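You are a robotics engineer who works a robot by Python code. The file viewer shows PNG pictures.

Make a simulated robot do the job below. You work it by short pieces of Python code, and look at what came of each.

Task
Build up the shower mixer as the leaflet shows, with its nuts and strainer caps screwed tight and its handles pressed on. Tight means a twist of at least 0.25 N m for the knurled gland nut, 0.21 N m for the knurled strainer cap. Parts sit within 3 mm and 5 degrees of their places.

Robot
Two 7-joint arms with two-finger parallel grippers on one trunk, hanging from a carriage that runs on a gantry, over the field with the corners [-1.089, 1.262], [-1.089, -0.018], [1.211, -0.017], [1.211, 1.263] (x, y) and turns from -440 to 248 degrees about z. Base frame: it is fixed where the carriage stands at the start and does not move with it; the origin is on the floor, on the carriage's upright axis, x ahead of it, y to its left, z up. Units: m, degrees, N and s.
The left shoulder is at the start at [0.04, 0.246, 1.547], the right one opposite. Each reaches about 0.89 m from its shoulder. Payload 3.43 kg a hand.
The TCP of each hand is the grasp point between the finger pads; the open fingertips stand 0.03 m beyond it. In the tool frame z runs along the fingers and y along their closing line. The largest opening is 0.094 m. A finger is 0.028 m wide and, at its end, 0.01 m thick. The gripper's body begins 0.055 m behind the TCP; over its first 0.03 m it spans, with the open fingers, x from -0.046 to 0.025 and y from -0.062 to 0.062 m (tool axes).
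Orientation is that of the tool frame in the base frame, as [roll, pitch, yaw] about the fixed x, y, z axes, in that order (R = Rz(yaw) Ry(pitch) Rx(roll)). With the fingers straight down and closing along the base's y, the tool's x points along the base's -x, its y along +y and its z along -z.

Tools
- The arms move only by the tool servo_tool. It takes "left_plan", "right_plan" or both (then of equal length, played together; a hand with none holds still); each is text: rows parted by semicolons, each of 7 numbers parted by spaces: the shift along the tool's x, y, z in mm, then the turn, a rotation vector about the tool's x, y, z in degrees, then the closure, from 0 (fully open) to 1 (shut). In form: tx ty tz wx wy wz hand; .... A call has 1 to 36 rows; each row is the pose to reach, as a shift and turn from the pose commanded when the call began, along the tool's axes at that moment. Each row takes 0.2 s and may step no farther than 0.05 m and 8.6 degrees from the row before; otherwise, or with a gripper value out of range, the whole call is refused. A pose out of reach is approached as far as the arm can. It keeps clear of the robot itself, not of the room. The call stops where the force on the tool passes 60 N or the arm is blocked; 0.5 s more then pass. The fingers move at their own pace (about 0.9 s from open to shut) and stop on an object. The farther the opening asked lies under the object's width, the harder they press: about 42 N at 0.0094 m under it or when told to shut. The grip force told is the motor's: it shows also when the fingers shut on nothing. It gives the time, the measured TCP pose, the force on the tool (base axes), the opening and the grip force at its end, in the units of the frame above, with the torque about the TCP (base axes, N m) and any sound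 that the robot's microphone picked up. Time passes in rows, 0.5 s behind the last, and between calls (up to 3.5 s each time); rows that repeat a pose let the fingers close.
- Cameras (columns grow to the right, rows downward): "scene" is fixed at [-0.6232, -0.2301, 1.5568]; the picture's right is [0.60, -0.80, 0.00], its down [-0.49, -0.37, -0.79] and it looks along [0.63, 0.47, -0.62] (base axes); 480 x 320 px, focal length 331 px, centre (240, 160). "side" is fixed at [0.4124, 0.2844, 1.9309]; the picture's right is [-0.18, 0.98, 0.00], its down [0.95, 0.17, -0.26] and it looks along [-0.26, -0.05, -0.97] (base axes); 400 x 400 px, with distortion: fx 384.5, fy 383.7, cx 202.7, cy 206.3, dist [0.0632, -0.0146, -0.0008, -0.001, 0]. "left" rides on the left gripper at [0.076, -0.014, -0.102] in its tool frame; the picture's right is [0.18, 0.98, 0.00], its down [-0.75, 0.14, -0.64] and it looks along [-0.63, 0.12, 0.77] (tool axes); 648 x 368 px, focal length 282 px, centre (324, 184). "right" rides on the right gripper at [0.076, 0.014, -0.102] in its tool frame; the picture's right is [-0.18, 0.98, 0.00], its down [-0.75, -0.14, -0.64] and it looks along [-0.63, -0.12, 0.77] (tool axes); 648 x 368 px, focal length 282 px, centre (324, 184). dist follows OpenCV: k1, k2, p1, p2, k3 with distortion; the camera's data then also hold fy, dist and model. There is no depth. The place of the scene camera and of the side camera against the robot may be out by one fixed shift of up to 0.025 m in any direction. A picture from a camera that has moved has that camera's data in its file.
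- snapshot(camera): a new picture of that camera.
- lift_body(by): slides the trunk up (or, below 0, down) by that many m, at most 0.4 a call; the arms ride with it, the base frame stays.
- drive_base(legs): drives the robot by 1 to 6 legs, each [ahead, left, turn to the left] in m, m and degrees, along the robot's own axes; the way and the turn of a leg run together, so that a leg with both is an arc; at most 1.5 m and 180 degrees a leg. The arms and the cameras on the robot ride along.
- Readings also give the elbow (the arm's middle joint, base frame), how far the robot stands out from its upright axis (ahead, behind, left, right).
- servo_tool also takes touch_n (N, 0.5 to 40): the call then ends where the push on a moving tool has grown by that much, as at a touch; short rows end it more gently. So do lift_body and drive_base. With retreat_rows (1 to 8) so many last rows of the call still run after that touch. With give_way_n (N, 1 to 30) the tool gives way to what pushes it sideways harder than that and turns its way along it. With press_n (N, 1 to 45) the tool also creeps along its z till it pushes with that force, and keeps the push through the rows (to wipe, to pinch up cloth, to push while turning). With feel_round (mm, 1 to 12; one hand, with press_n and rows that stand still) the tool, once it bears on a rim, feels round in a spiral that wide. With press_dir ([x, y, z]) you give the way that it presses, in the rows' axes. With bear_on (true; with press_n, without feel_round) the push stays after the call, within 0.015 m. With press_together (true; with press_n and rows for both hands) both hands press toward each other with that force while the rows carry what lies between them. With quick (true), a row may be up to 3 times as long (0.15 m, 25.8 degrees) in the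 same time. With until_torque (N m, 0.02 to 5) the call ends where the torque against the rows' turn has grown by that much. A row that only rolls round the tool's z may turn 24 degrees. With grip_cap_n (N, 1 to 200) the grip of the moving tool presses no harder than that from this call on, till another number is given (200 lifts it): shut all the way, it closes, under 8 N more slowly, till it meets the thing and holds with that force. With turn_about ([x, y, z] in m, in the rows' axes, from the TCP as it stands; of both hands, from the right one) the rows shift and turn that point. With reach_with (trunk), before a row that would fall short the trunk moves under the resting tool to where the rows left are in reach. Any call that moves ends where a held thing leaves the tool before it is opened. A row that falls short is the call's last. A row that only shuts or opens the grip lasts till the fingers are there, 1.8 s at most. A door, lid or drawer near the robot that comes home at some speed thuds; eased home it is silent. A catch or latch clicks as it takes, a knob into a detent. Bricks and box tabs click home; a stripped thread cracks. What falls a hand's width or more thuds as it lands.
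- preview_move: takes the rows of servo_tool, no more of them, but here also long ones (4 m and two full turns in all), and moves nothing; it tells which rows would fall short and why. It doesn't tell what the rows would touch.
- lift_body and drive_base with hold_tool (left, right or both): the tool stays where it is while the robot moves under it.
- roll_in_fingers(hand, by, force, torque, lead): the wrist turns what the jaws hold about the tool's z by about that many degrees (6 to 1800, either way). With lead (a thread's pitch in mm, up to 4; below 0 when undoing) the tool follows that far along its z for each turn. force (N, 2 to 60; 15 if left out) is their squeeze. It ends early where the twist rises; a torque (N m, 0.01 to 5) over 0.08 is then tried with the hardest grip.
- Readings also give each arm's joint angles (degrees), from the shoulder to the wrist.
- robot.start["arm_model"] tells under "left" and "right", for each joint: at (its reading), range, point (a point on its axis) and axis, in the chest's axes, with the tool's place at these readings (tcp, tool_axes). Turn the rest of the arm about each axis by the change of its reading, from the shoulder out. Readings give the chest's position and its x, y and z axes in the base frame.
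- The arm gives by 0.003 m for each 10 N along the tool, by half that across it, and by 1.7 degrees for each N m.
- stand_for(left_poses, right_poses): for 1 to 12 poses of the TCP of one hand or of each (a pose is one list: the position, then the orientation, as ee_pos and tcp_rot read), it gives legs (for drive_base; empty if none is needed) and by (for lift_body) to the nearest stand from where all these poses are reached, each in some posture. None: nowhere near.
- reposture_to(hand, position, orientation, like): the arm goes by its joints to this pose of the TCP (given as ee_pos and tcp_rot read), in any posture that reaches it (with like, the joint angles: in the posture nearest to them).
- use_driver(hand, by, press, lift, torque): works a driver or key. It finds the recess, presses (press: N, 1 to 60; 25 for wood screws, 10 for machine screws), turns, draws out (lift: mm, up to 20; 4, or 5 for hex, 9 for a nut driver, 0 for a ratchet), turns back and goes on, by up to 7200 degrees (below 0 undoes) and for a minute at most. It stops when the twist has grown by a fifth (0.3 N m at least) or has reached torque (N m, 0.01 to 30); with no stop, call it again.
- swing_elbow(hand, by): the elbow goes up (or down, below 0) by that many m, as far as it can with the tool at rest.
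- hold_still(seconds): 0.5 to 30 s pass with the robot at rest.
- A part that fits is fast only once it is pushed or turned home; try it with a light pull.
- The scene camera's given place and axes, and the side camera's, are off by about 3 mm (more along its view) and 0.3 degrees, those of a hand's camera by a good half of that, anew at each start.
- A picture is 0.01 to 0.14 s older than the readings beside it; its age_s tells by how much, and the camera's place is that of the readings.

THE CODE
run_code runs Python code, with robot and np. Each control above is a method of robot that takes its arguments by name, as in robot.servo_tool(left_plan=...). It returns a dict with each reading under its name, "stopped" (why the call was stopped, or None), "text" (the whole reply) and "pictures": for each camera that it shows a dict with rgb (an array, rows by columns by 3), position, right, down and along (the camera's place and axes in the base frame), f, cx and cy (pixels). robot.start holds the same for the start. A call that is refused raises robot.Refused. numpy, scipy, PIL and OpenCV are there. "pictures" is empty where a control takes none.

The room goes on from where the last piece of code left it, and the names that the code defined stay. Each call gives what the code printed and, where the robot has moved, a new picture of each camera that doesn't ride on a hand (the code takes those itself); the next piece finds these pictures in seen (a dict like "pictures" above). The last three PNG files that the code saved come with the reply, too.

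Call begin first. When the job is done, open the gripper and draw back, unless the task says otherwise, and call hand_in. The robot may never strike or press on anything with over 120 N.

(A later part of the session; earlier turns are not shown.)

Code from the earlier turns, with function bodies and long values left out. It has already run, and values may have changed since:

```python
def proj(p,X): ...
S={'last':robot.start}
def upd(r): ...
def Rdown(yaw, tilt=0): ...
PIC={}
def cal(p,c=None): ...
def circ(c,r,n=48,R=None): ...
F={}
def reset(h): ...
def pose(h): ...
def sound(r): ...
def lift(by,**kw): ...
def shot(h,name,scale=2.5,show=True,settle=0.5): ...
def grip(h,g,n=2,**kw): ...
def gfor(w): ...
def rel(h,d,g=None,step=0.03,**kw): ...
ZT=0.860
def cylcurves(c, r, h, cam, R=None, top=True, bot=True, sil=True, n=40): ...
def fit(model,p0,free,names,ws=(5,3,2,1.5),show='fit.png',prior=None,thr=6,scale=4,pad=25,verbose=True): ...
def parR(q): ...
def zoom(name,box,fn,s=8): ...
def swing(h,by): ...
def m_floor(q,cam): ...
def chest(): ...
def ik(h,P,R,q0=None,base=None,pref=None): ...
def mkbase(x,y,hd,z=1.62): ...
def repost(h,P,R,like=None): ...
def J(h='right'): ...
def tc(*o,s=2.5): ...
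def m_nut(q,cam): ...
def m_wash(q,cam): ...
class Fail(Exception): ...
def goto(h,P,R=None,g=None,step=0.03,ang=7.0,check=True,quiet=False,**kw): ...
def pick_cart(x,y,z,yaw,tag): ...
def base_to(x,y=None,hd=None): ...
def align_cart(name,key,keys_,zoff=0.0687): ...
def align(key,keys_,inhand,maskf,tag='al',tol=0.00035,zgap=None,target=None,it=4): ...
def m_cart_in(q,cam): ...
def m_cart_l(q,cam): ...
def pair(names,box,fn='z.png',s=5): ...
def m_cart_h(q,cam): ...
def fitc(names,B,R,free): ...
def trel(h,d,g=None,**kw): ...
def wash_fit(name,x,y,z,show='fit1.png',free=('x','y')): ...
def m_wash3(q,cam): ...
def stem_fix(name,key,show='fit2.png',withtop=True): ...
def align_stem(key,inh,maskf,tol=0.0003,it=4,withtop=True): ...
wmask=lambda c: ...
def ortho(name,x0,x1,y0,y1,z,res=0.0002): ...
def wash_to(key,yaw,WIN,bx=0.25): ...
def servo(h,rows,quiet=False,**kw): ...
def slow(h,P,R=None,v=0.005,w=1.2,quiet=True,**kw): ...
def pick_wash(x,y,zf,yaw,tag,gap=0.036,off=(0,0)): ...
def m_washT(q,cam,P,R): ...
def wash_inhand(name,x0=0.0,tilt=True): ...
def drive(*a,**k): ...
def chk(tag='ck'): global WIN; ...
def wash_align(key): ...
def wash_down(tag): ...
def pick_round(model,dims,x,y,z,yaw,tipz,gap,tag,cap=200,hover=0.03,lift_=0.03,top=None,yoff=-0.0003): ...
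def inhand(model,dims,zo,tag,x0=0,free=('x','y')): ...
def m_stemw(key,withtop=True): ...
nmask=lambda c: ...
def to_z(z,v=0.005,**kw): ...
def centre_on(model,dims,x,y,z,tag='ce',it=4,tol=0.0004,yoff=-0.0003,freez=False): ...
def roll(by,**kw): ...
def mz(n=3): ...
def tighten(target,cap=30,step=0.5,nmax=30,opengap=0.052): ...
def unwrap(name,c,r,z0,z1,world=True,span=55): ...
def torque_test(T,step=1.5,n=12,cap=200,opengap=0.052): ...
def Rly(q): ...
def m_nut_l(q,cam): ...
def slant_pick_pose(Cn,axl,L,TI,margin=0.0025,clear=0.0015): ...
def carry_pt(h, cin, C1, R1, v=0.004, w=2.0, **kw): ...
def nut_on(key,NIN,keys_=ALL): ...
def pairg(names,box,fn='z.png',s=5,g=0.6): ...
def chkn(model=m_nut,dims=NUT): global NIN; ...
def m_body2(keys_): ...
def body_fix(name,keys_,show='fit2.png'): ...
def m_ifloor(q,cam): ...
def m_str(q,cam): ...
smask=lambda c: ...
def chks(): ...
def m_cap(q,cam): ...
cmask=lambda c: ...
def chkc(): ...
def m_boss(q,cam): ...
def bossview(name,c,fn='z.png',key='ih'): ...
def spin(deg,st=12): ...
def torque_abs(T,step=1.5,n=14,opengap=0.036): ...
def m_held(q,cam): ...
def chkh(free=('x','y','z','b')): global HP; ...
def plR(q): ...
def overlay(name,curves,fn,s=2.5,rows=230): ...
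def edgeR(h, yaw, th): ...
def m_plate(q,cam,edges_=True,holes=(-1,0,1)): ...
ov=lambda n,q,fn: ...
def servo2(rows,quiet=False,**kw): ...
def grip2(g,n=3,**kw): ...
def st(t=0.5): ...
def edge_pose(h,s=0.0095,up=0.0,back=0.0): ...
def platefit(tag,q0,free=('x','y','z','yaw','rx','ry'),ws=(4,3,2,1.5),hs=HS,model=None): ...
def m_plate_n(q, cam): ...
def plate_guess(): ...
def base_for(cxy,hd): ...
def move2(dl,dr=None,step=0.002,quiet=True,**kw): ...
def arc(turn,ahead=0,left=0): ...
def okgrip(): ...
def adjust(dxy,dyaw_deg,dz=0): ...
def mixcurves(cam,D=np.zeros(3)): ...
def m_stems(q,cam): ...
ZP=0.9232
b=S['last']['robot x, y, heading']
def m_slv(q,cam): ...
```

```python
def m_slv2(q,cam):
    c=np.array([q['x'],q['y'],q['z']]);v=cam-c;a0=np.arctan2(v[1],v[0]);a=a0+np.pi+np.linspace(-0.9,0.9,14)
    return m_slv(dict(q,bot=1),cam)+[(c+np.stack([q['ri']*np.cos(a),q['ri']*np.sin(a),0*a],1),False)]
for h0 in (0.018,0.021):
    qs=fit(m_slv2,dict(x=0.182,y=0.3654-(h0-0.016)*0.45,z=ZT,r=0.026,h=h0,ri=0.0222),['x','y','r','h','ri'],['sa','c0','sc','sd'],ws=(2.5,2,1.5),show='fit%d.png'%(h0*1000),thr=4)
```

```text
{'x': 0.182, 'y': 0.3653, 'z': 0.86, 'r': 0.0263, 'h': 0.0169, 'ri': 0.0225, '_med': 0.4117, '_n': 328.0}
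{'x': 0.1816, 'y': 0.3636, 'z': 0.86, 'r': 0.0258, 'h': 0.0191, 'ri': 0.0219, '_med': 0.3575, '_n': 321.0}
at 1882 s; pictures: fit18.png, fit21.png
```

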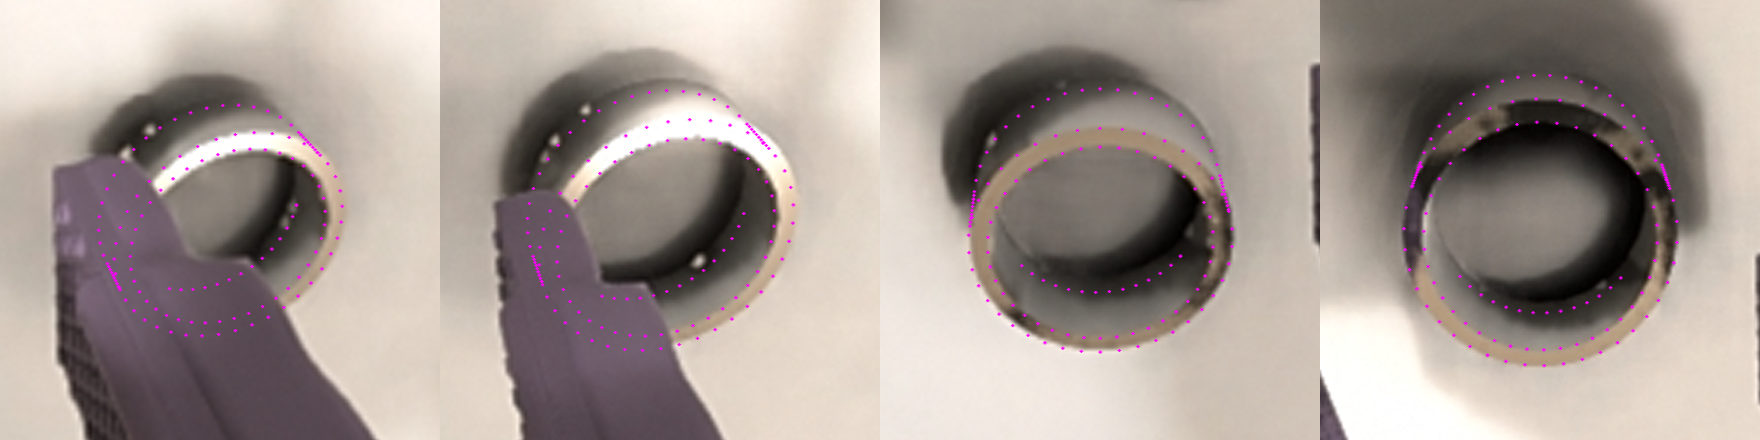

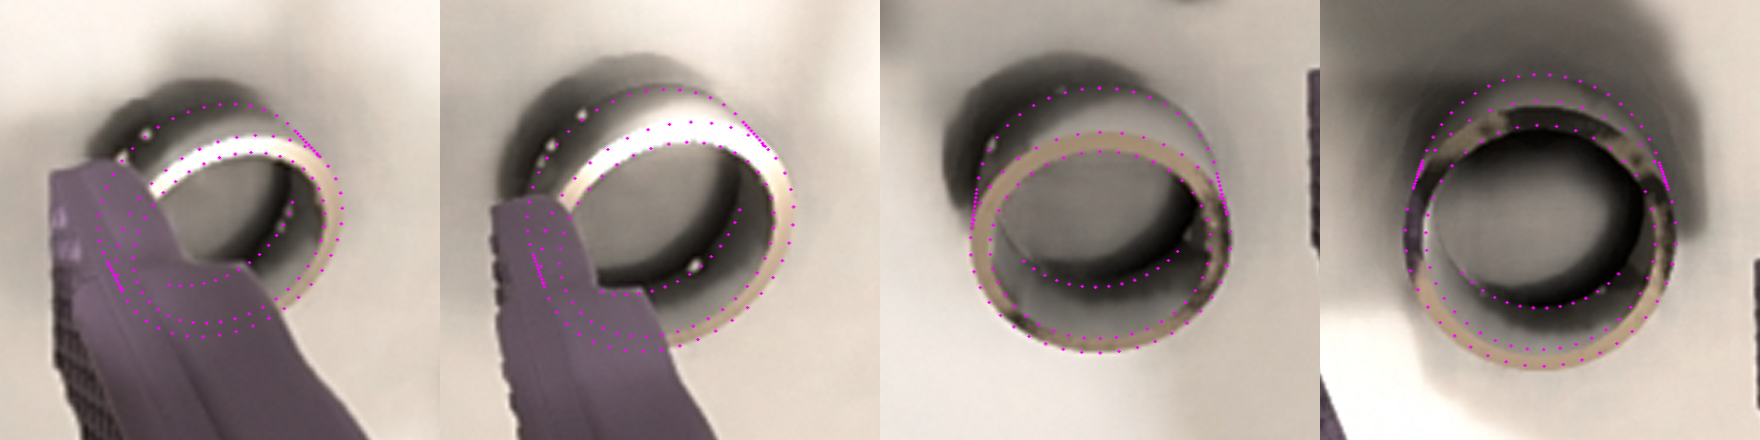

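```python
goto('right',[0.182,0.364,0.935],Rdown(90),quiet=True);shot('right','v0',show=False)
spin(80);shot('right','v1',show=False);spin(80);shot('right','v2',show=False);J();spin(-160);J()
qs=fit(m_slv,dict(x=0.1817,y=0.3636,z=ZT,r=0.026,h=0.019,ri=0.022,bot=0),['x','y','r','h','ri'],['v0','v1','v2'],ws=(2.5,2,1.5),show='fit.png')
```

```text
[-5.5, -5.5, -6.9, 75.4, 18.0, -69.9, 149.3]
[8.4, 19.8, -34.8, 71.1, -44.4, -59.1, 73.9]
{'x': 0.1816, 'y': 0.363, 'z': 0.86, 'r': 0.0251, 'h': 0.0212, 'ri': 0.0218, 'bot': 0.0, '_med': 0.4783, '_n': 237.0}
at 1891 s; pictures: scene, side, fit.png
```

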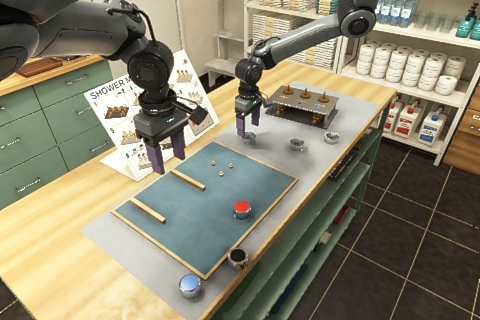

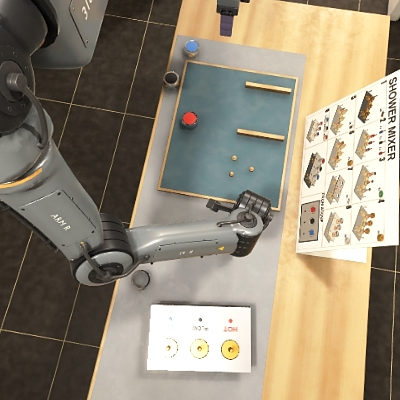

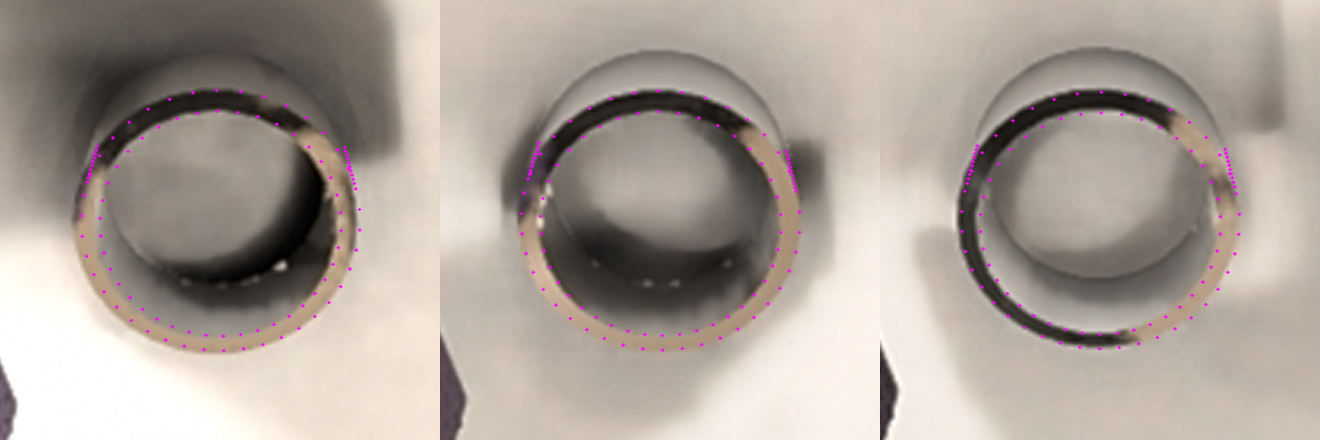

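```python
qs=fit(m_slv2,qs,['x','y','r','h','ri','z'],['v0','v1','v2'],ws=(2.5,2,1.5),show='fit.png',thr=4)
SLV=dict(r=0.0254,h=0.021,ri=0.0218,bot=0)
NIN=pick_round(m_slv,SLV,qs['x'],qs['y'],ZT,90,0.004,0.066,'s2',cap=200,hover=0.015,lift_=0.02)
```

```text
{'x': 0.1815, 'y': 0.363, 'z': 0.8587, 'r': 0.0252, 'h': 0.0224, 'ri': 0.0219, 'bot': 0.0, '_med': 0.5076, '_n': 324.0}
off [ 0.0051 -0.8037] 0.21 72
off [0.2458 0.8077] 0.24 81
off [0.9211 0.0081] 0.15 80
off [-0.5467  0.28  ] 0.22 85
off [ 0.1168 -0.5628] 0.19 79
right t 1900.5 pos [0.1839, 0.3636, 0.8932] rot [179.8, 0.2, -90.3] F [0.3, 0.3, 0.2] M [-0.02, 0.0, -0.01] gap 0.0481 gf 42.0 stop None
in hand [ 0.7631 -0.4404 33.7438] 0.18 53 gap 0.0481 F [0.25, -0.41, -0.41]
at 1902 s; pictures: scene, side, fit.png, fit1.png, fit2.png
```

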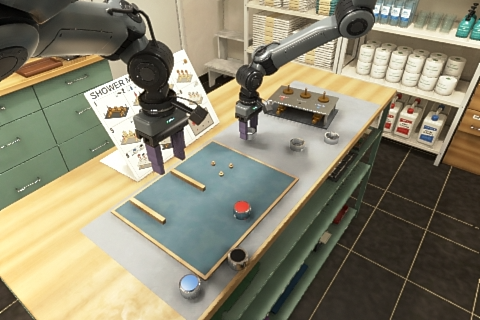

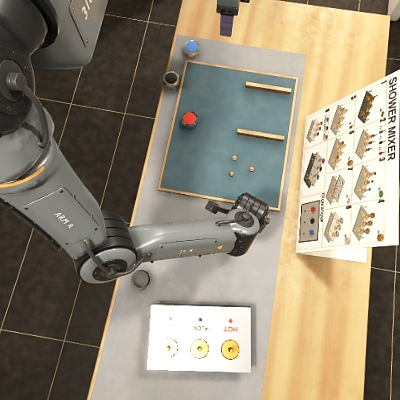

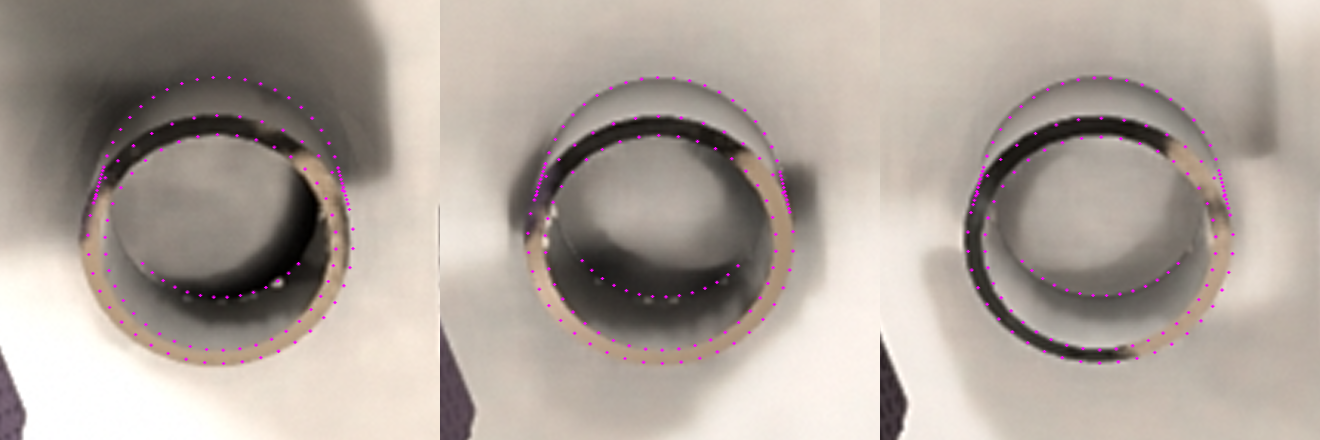

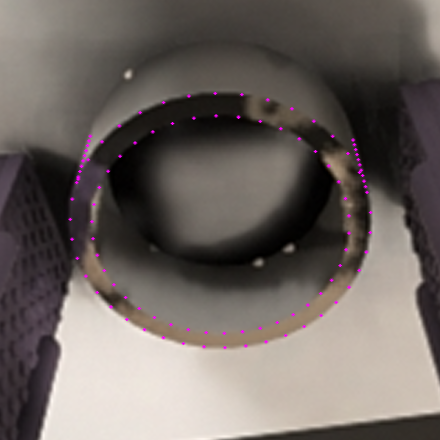

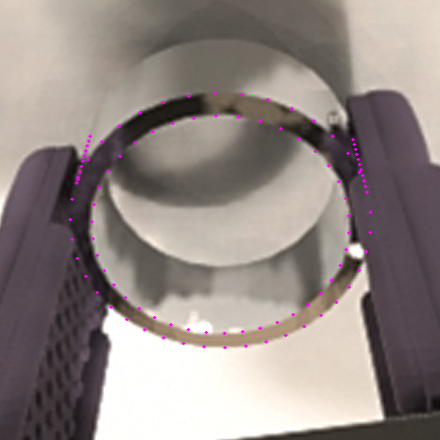

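```python
slmask=lambda c:[circ(c,0.0256),circ(c+[0,0,0.021],0.0256)]
def chkv():
    v=inhand(m_slv,SLV,NIN[2],'ck',x0=NIN[0])
    if abs(v[0]-NIN[0])>0.001: raise Fail('moved in hand')
def stemfit(name,keys=('nc','nm','nh'),free=('dx','dy'),dz=-0.0005,lo=0.004,show='fit1.png'):
    q=cal(PIC[name]);ks=[k for k in keys if 5<proj(q,F[k]+[0,0,0.029])[1]<200 and (F[k]-q['position'])@q['along']>0.05]
    def m(qq,cam):
        D=np.array([qq['dx'],qq['dy'],qq['dz']]);out=[]
        for k in ks: out+=cylcurves(F[k]+D+[0,0,lo],0.004,0.0293-lo,cam,bot=False,n=16)
        return out
    r=fit(m,dict(dx=0,dy=0,dz=dz),list(free),[name],ws=(3,2,1.5),show=show,verbose=False,thr=4)
    D=np.array([r['dx'],r['dy'],r['dz']]);print('stems',ks,(D*1000).round(2),round(r['_med'],2),r['_n']);return D
def sleeve_to(key,bx):
    R=Rdown(90);tgt=F[key]-R.apply(NIN)
    P=pose('right')[0];zc=0.969+NIN[2]
    to_z(zc,v=0.008);drive(dx=bx-S['last']['robot x, y, heading'][0]);chkv()
    slow('right',[tgt[0],tgt[1],zc],R,v=0.006)
    to_z(0.9345+NIN[2],v=0.003)
    for i in range(3):
        p=shot('right','s1',show=False);P,R=p['tcp'];c=P+R.apply(NIN);D=stemfit('s1')
        d=(F[key]+D*0.6-c)[:2];print('need',d*1000)
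        if np.linalg.norm(d)<0.0005 or i==2: break
        rel('right',[*(d*0.8),0],quiet=True)
    r=rel('right',[0,0,-0.015],step=0.001,touch_n=3)
    P,R=pose('right');c=P+R.apply(NIN);print('bottom',c);shot('right','s1',show=False)
    u,v=map(int,proj(cal(PIC['s1']),c));zoom('s1',(u-80,v-60,u+80,v+90),'z.png',6);return c
slow('right',[0.2,0.365,0.925],Rdown(90),v=0.005);drive(dx=0.11);chkv()
c=sleeve_to('nh',0.22)
```

```text
base [0.1088, -0.0001, 89.7] None [-0.1755, 0.2345, 1.141] [0.308, 0.3649, 0.9254]
in hand [ 0.8366 -0.4027 33.7422] 0.2 50 gap 0.0481 F [-0.03, 0.13, -0.53]
base [0.2199, 0.0046, 90.2] None [-0.0665, 0.2349, 1.1406] [0.416, 0.3666, 1.0029]
in hand [ 0.891  -0.3892 33.7429] 0.24 53 gap 0.0479 F [0.14, 0.16, -0.27]
stems ['nh'] [ 0.49  1.01 -0.5 ] 0.16 36
need [-0.9198  0.589 ]
stems ['nh'] [ 1.    1.35 -0.5 ] 0.14 35
need [0.4472 0.5475]
stems ['nh'] [ 0.02  0.66 -0.5 ] 0.2 36
need [-0.49   -0.4415]
right t 1921.8 pos [0.4855, 0.3828, 0.9588] rot [180.0, 0.2, -89.8] F [0.4, -0.6, -0.5] M [-0.01, 0.02, 0.0] gap 0.0478 gf 41.8 stop stopped in row 13 (right hand): the force on the tool changed by as much as was asked; the commanded pose now lies on the row's line, as far along as the tool got
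   >> stopped in row 13 (right hand): the force on the tool changed by as much as was asked; the commanded pose now lies on the row's line, as far along as the tool got
bottom [0.4859 0.3822 0.9251]
at 1922 s; pictures: scene, side, fit2.png, fit1.png, z.png
```

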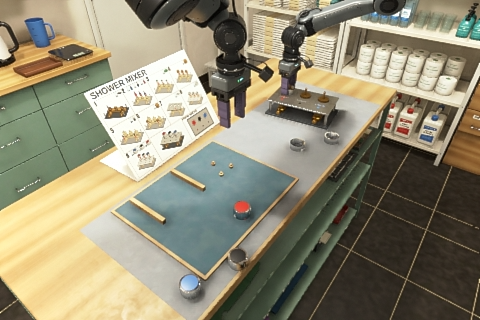

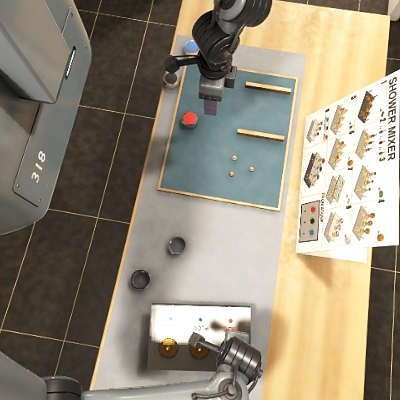

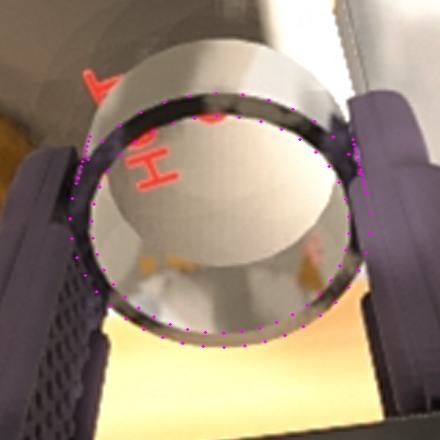

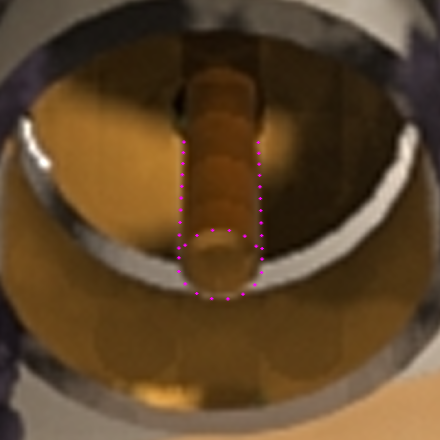

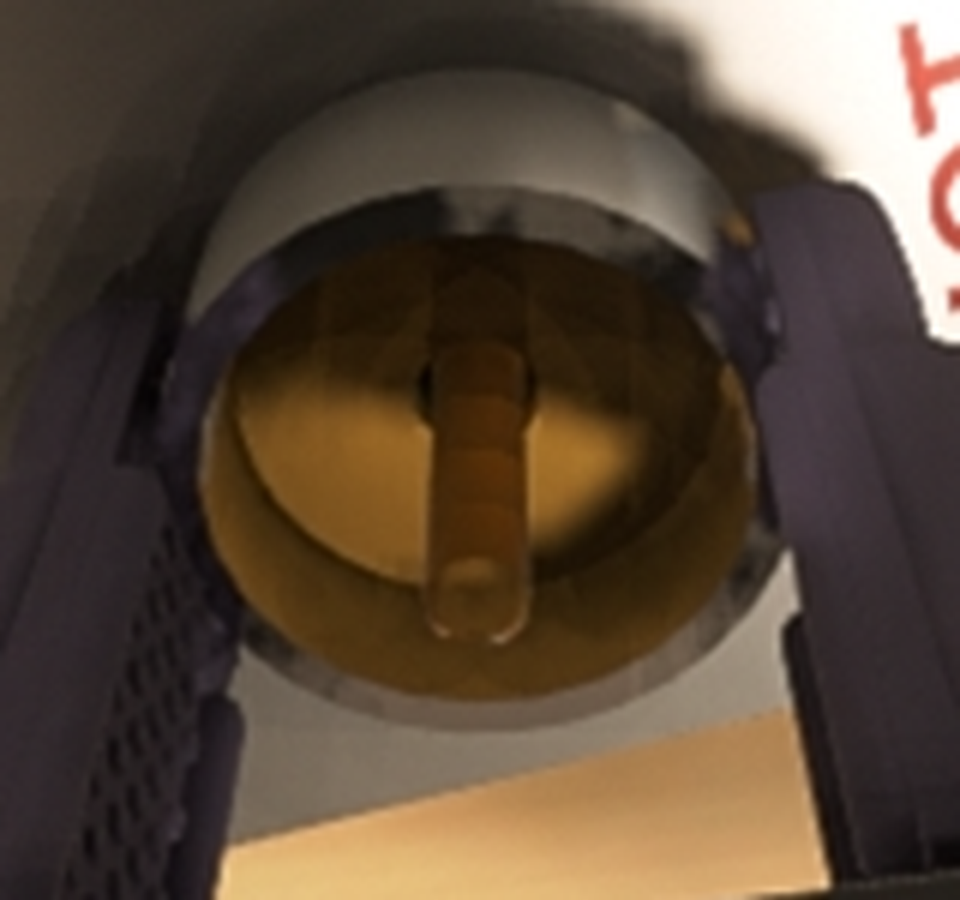

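```python
def release_sleeve(key):
    rel('right',[0,0,-0.0005],quiet=True);grip('right',gfor(0.054),quiet=True);grip('right',gfor(0.066),quiet=True);rel('right',[0,0,0.042],step=0.008,quiet=True)
    shot('right','s2',show=False);D=stemfit('s2',show=None)
    q=fit(m_slv,dict(SLV,x=F[key][0]+D[0],y=F[key][1]+D[1],z=ZP),['x','y'],['s2'],ws=(3,2,1.5),show='fit.png');print('vs stem',(np.array([q['x'],q['y']])-F[key][:2]-D[:2])*1000)
def fetch_sleeve(x,y,bx):
    global NIN
    P=pose('right')[0];goto('right',[P[0]-0.06,(P[1]+y)/2,1.01],Rdown(90),step=0.02,quiet=True)
    base_to(bx,0.003,90)
    goto('right',[x,y,0.96],Rdown(90),g=gfor(0.07),step=0.02,quiet=True);shot('right','s0',show=False)
    best=None
    for dx in (-0.003,0,0.003):
        for dy in (-0.003,0,0.003):
            q=fit(m_slv,dict(SLV,x=x+dx,y=y+dy,z=ZT),['x','y'],['s0'],ws=(4,2,1.5),show=None,verbose=False)
            sc=q['_n']/(0.3+q['_med'])
            if best is None or sc>best[0]: best=(sc,q)
    q=fit(m_slv,best[1],['x','y'],['s0'],ws=(1.5,),show='fit3.png');J();return q
release_sleeve('nh')
q=fetch_sleeve(0.245,0.19,0.04)
```

```text
stems ['nh'] [ 0.3   1.41 -0.5 ] 0.34 34
{'r': 0.0254, 'h': 0.021, 'ri': 0.0218, 'bot': 0.0, 'x': 0.4857, 'y': 0.3827, 'z': 0.9232, '_med': 0.378, '_n': 79.0}
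vs stem [-0.5771  0.2642]
base [0.042, 0.0016, 89.9] None [-0.2411, 0.2352, 1.141] [0.2516, 0.2845, 1.0114]
{'r': 0.0254, 'h': 0.021, 'ri': 0.0218, 'bot': 0.0, 'x': 0.2483, 'y': 0.1887, 'z': 0.86, '_med': 0.426, '_n': 63.0}
[-16.5, 34.8, -37.8, 100.4, -32.0, -61.1, 76.4]
at 1933 s; pictures: scene, side, fit.png, fit3.png
```

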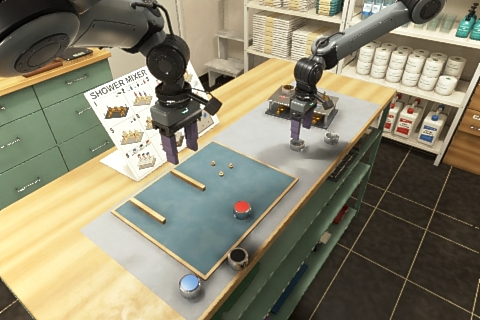

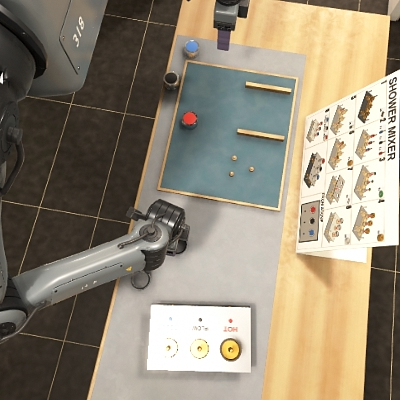

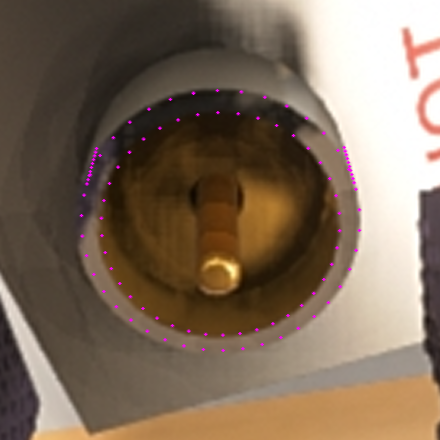

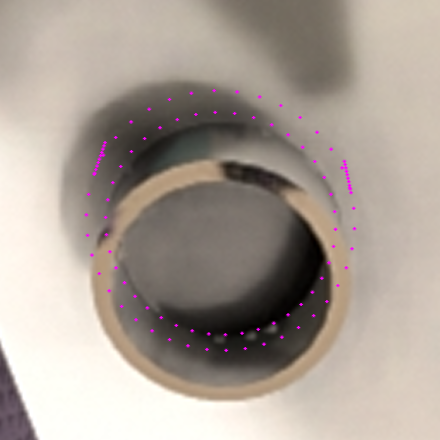

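```python
def search(model,dims,name,x,y,z,rad=0.012,st=0.004,show='fit3.png'):
    best=None
    for dx in np.arange(-rad,rad+1e-6,st):
        for dy in np.arange(-rad,rad+1e-6,st):
            try: q=fit(model,dict(dims,x=x+dx,y=y+dy,z=z),['x','y'],[name],ws=(3,1.5),show=None,verbose=False)
            except Exception: continue
            sc=q['_n']/(0.4+q['_med'])
            if best is None or sc>best[0]: best=(sc,q)
    return fit(model,best[1],['x','y'],[name],ws=(1.5,),show=show)
q=search(m_slv,SLV,'s0',0.248,0.2,ZT,rad=0.004)
```

```text
{'r': 0.0254, 'h': 0.021, 'ri': 0.0218, 'bot': 0.0, 'x': 0.2506, 'y': 0.2006, 'z': 0.86, '_med': 0.2624, '_n': 97.0}
at 1933 s; pictures: fit3.png
```

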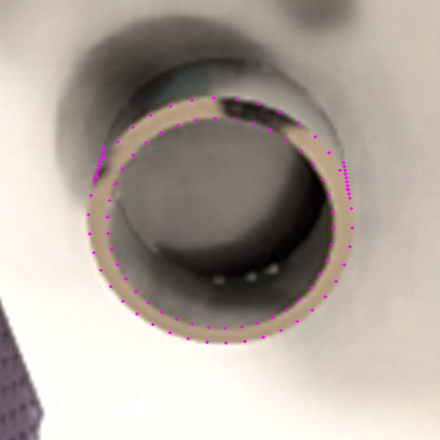

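```python
NIN=pick_round(m_slv,SLV,q['x'],q['y'],ZT,90,0.004,0.066,'s2',cap=200,hover=0.015,lift_=0.02)
slow('right',[0.25,0.285,0.925],Rdown(90),v=0.005);drive(dx=0.06);chkv()
c=sleeve_to('nm',0.22)
```

```text
off [-0.6038  0.5391] 0.15 82
off [ 0.371  -0.8224] 0.21 76
off [0.7858 0.4969] 0.24 79
off [-0.0364 -0.1474] 0.28 77
right t 1942.0 pos [0.2507, 0.1998, 0.8944] rot [179.8, -0.2, -90.0] F [-0.1, 0.1, 0.3] M [0.02, 0.02, 0.02] gap 0.0482 gf 42.1 stop None
in hand [ 0.1138 -0.3349 34.2411] 0.29 54 gap 0.0482 F [0.19, -0.19, -0.34]
base [0.1034, 0.0036, 90.1] None [-0.1829, 0.2355, 1.1426] [0.3105, 0.2855, 0.9236]
in hand [ 0.0695 -0.4427 34.2394] 0.27 52 gap 0.0482 F [-0.19, 0.07, -0.19]
base [0.2193, 0.0, 89.6] None [-0.0658, 0.2347, 1.141] [0.4276, 0.2832, 1.0029]
in hand [ 0.1016 -0.4819 34.2393] 0.28 55 gap 0.0482 F [0.09, 0.54, 0.07]
stems ['nm'] [ 0.41  1.07 -0.5 ] 0.25 32
need [ 2.3078 -0.2941]
stems ['nm'] [-0.02  0.65 -0.5 ] 0.21 37
need [ 0.0741 -0.3647]
right t 1964.5 pos [0.4979, 0.3075, 0.9584] rot [179.8, -0.2, -90.1] F [-0.1, -0.4, -0.1] M [0.05, 0.02, -0.02] gap 0.0482 gf 41.6 stop stopped in row 12 (right hand): the force on the tool changed by as much as was asked; the commanded pose now lies on the row's line, as far along as the tool got
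   >> stopped in row 12 (right hand): the force on the tool changed by as much as was asked; the commanded pose now lies on the row's line, as far along as the tool got
bottom [0.4981 0.3073 0.9242]
at 1965 s; pictures: scene, side, fit2.png, fit1.png, z.png
```

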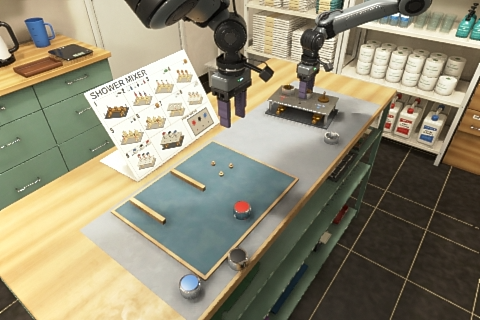

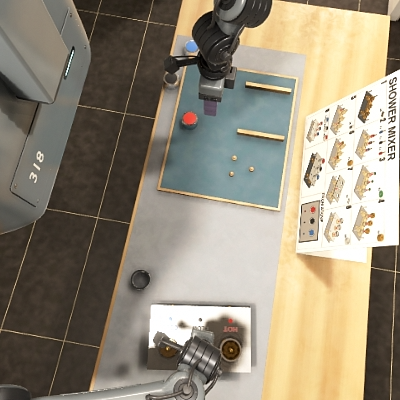

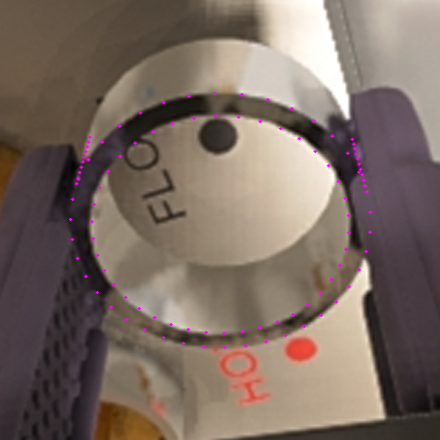

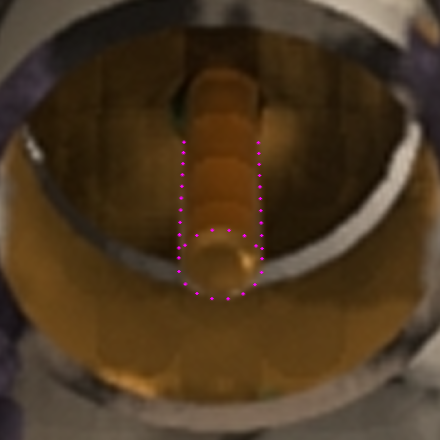

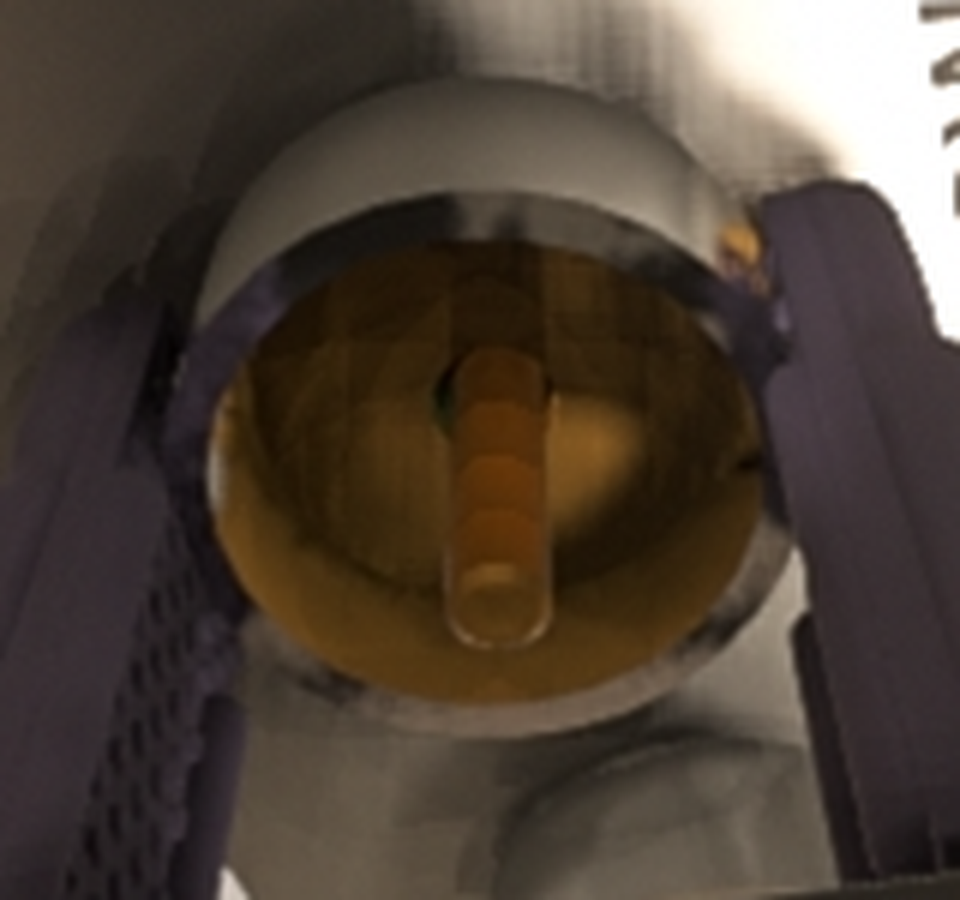

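```python
release_sleeve('nm')
P=pose('right')[0];goto('right',[0.42,0.2,1.01],Rdown(90),step=0.02,quiet=True)
base_to(0.12,0.003,90)
goto('right',[0.345,0.11,0.96],Rdown(90),g=gfor(0.07),step=0.02,quiet=True);shot('right','s0');J()
q=search(m_slv,SLV,'s0',0.347,0.108,ZT,rad=0.012)
```

```text
stems ['nm'] [ 0.21  1.04 -0.5 ] 0.34 33
{'r': 0.0254, 'h': 0.021, 'ri': 0.0218, 'bot': 0.0, 'x': 0.4977, 'y': 0.3078, 'z': 0.9232, '_med': 0.337, '_n': 85.0}
vs stem [ 0.1063 -0.5178]
base [0.118, 0.0025, 90.1] None [-0.1647, 0.2361, 1.1418] [0.3196, 0.202, 1.0097]
[-25.4, 43.4, -44.8, 106.4, -14.4, -57.2, 70.7]
{'r': 0.0254, 'h': 0.021, 'ri': 0.0218, 'bot': 0.0, 'x': 0.3604, 'y': 0.1211, 'z': 0.86, '_med': 0.2184, '_n': 93.0}
at 1975 s; pictures: scene, side, fit.png, s0.png, fit3.png
```

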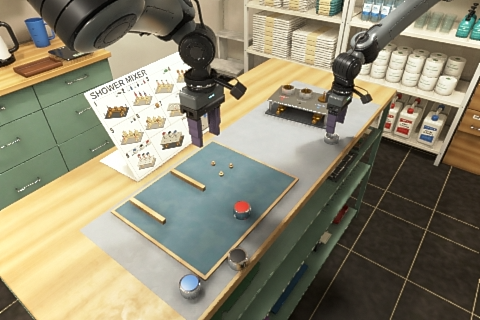

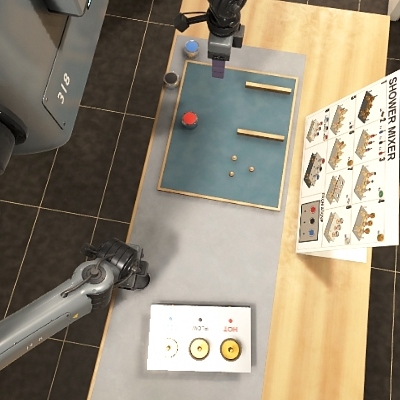

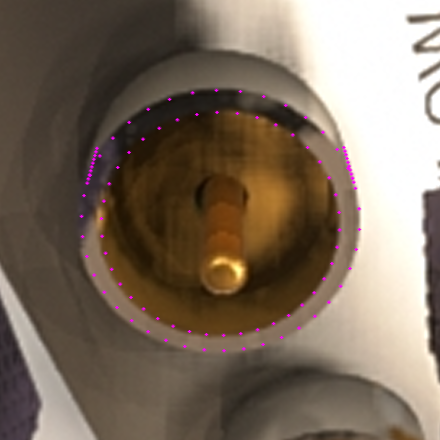

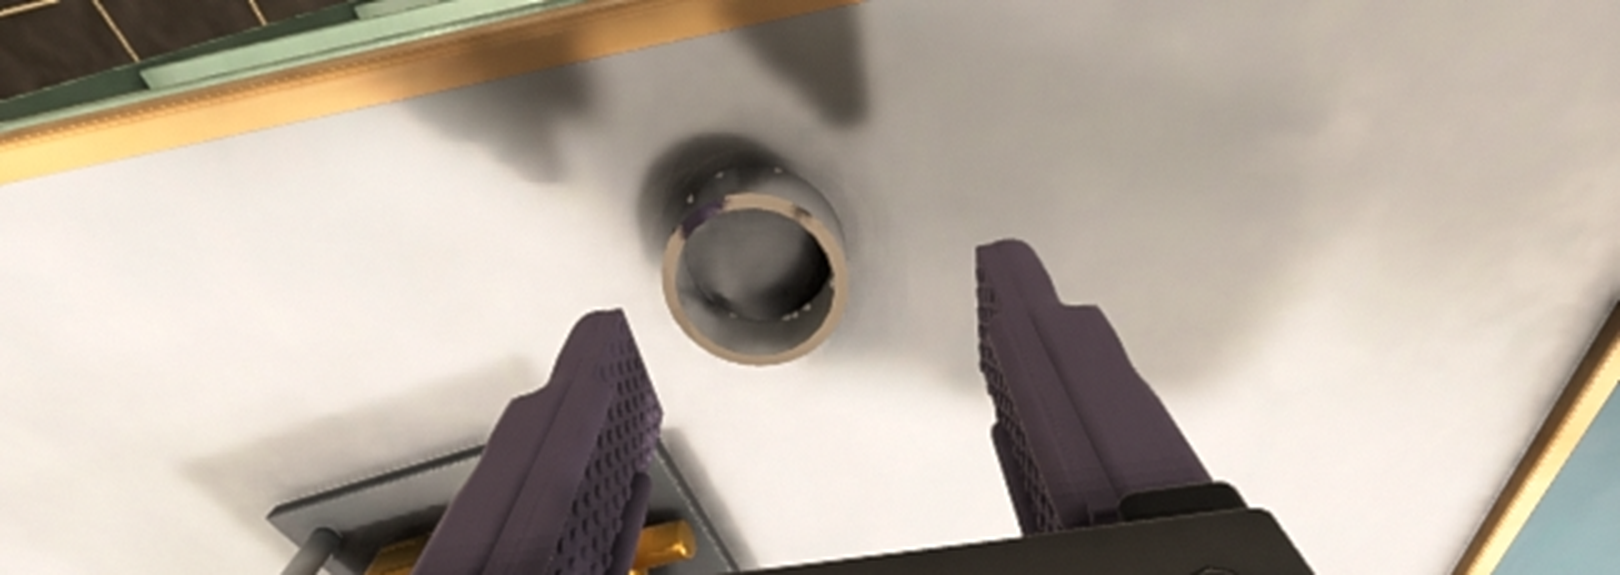

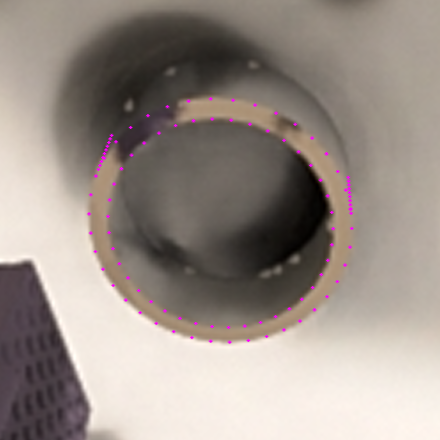

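```python
NIN=pick_round(m_slv,SLV,q['x'],q['y'],ZT,90,0.004,0.066,'s2',cap=200,hover=0.015,lift_=0.02)
slow('right',[0.345,0.21,0.93],Rdown(90),v=0.005);chkv()
c=sleeve_to('nc',0.23)
```

```text
off [-0.2096  0.2599] 0.18 82
off [-1.2439 -0.6869] 0.39 85
off [0.4028 0.564 ] 0.4 79
off [-0.4109 -0.0952] 0.35 81
off [ 0.1463 -0.2723] 0.24 79
right t 1985.9 pos [0.3602, 0.1215, 0.8935] rot [180.0, 0.1, -90.1] F [0.5, 0.3, -0.3] M [0.01, 0.03, -0.01] gap 0.0503 gf 42.4 stop None
in hand [ 0.0343 -0.426  33.5956] 0.22 62 gap 0.0503 F [-0.19, 0.16, 0.09]
in hand [ 0.0654 -0.3532 33.5956] 0.28 58 gap 0.0503 F [0.07, 0.1, -0.05]
base [0.2321, 0.0058, 89.8] None [-0.0524, 0.2355, 1.141] [0.4573, 0.2104, 1.0021]
in hand [ 0.0604 -0.4322 33.5958] 0.29 59 gap 0.0503 F [0.0, -0.37, -0.02]
stems ['nc'] [ 0.45 -0.42 -0.5 ] 0.34 36
need [-0.4812 -0.4135]
stems ['nc'] [ 0.03 -0.52 -0.5 ] 0.21 33
need [-0.4146 -0.3893]
stems ['nc'] [ 0.03  0.28 -0.5 ] 0.24 32
need [-0.2843  0.6007]
right t 2007.1 pos [0.5082, 0.2323, 0.957] rot [-180.0, 0.0, -89.8] F [0.2, -0.2, 0.5] M [-0.02, 0.0, 0.02] gap 0.0503 gf 42.0 stop stopped in row 13 (right hand): the force on the tool changed by as much as was asked; the commanded pose now lies on the row's line, as far along as the tool got
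   >> stopped in row 13 (right hand): the force on the tool changed by as much as was asked; the commanded pose now lies on the row's line, as far along as the tool got
bottom [0.5086 0.2323 0.9234]
at 2008 s; pictures: scene, side, fit2.png, fit1.png, z.png
```

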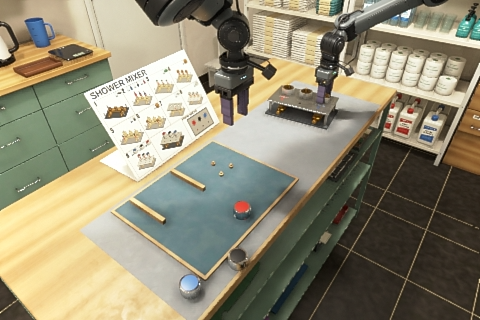

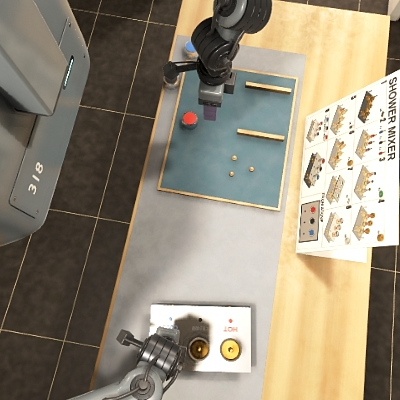

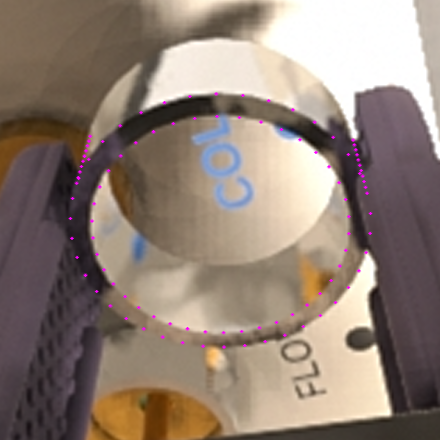

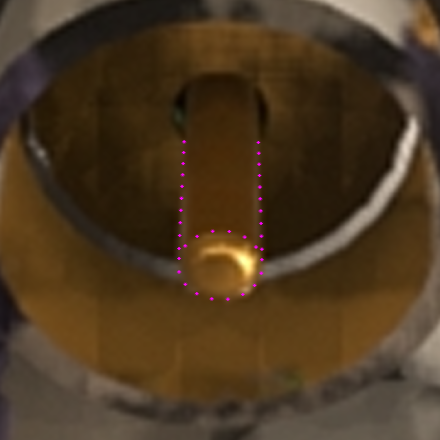

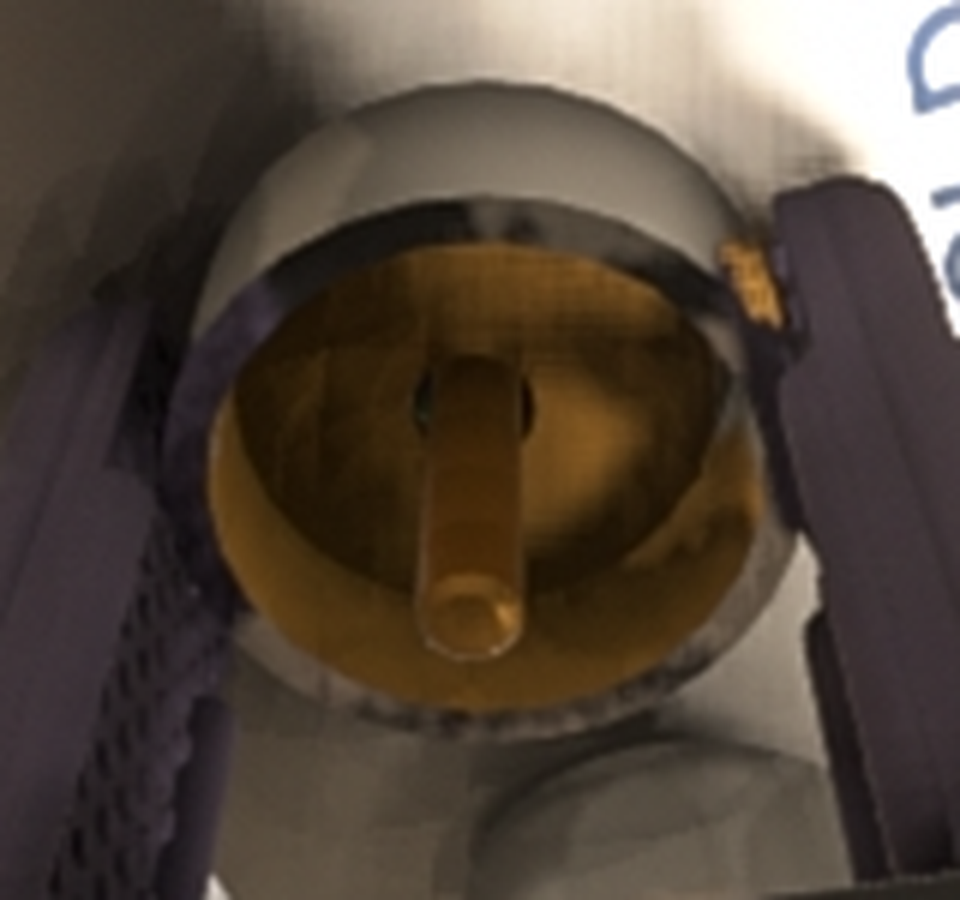

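```python
release_sleeve('nc')
def m_stem1(q,cam): return cylcurves(np.array([q['x'],q['y'],q['z']-0.014]),q['r'],0.014,cam,bot=False,n=20)
STEM={}
grip('right',gfor(0.09),quiet=True)
for k in ('nc','nm','nh'):
    goto('right',[F[k][0],F[k][1],1.003],Rdown(90),step=0.015,quiet=True)
    shot('right','v0',show=False);spin(85);shot('right','v1',show=False);spin(85);shot('right','v2',show=False);spin(-170)
    q=fit(m_stem1,dict(x=F[k][0],y=F[k][1],z=0.9605,r=0.004),['x','y','z','r'],['v0','v1','v2'],ws=(3,2,1.5),show='fit_%s.png'%k,thr=4)
    STEM[k]=np.array([q['x'],q['y'],q['z']]);print(k,(STEM[k]-F[k])*1000)
J()
```

```text
stems ['nc'] [-0.26  0.19 -0.5 ] 0.31 37
{'r': 0.0254, 'h': 0.021, 'ri': 0.0218, 'bot': 0.0, 'x': 0.5072, 'y': 0.2338, 'z': 0.9232, '_med': 0.4539, '_n': 100.0}
vs stem [-1.4585  0.0813]
{'x': 0.508, 'y': 0.2333, 'z': 0.96, 'r': 0.0039, '_med': 0.1729, '_n': 87.0}
nc [-0.921  -0.281  28.5127]
{'x': 0.4973, 'y': 0.3075, 'z': 0.9613, 'r': 0.0039, '_med': 0.3215, '_n': 108.0}
nm [-0.1292  0.2789 29.7889]
{'x': 0.4869, 'y': 0.3815, 'z': 0.9604, 'r': 0.0038, '_med': 0.2469, '_n': 93.0}
nh [ 0.9684  0.4565 28.9496]
[-0.7, 12.8, -2.4, 83.1, -59.2, -74.8, 60.9]
at 2043 s; pictures: scene, side, fit_nc.png, fit_nm.png, fit_nh.png
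```

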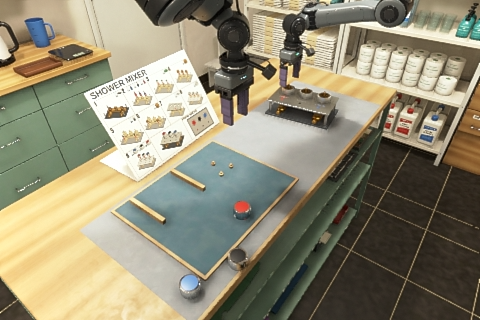

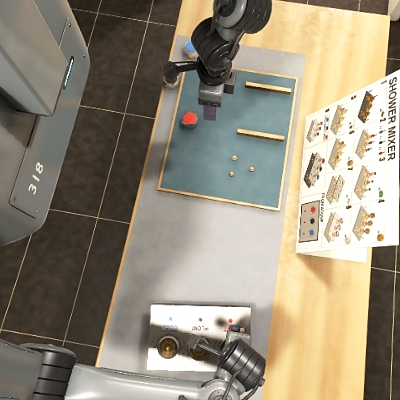

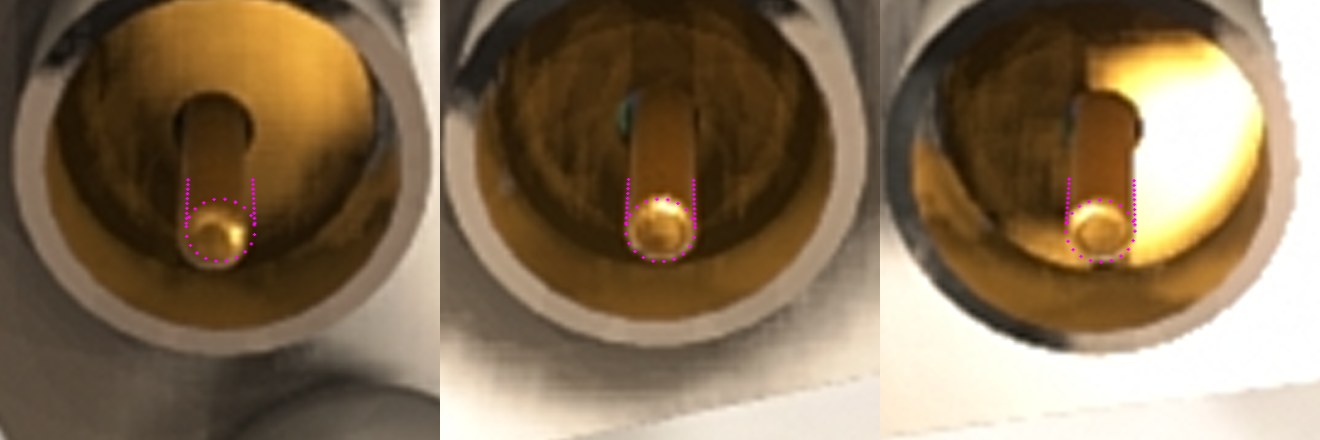

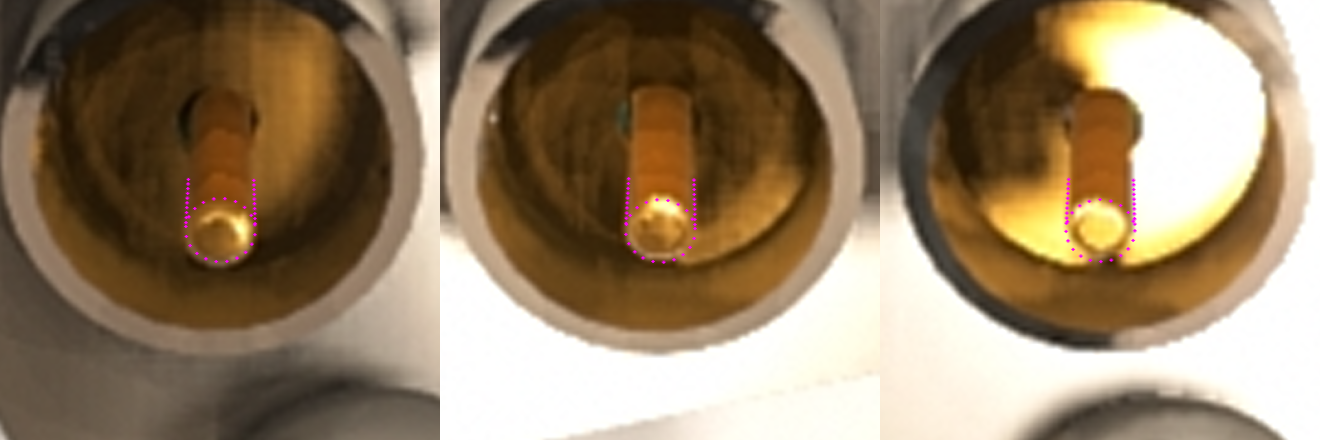

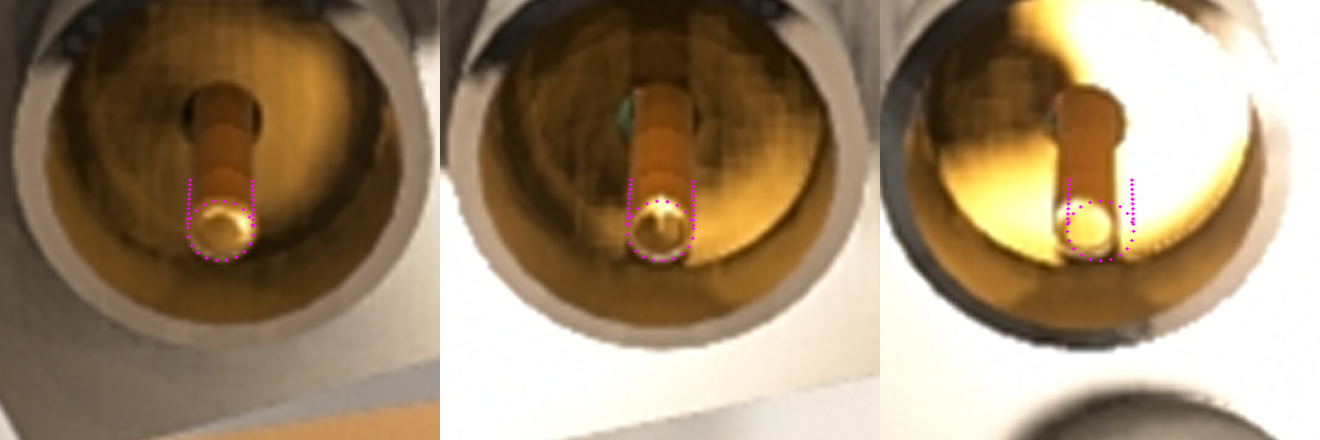

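```python
goto('right',[0.43,0.30,1.02],Rdown(90),step=0.02,g=gfor(0.075),quiet=True)
base_to(-0.33,0.003,90)
goto('right',[-0.126,0.16,0.975],Rdown(90),step=0.02,quiet=True);shot('right','v0');J()
spin(80);shot('right','v1',show=False);spin(80);shot('right','v2');J();spin(-160);J()
```

```text
base [-0.3334, -0.0036, 90.5] None [-0.6159, 0.2265, 1.1412] [-0.1363, 0.2937, 1.0211]
[-25.9, 33.1, -30.9, 106.1, -26.5, -64.1, 67.6]
[-39.8, -9.2, -4.0, 106.2, 23.0, -64.8, 136.7]
[-23.6, 35.7, -34.4, 105.8, -27.4, -62.6, 71.6]
at 2059 s; pictures: scene, side, v0.png, v2.png
```

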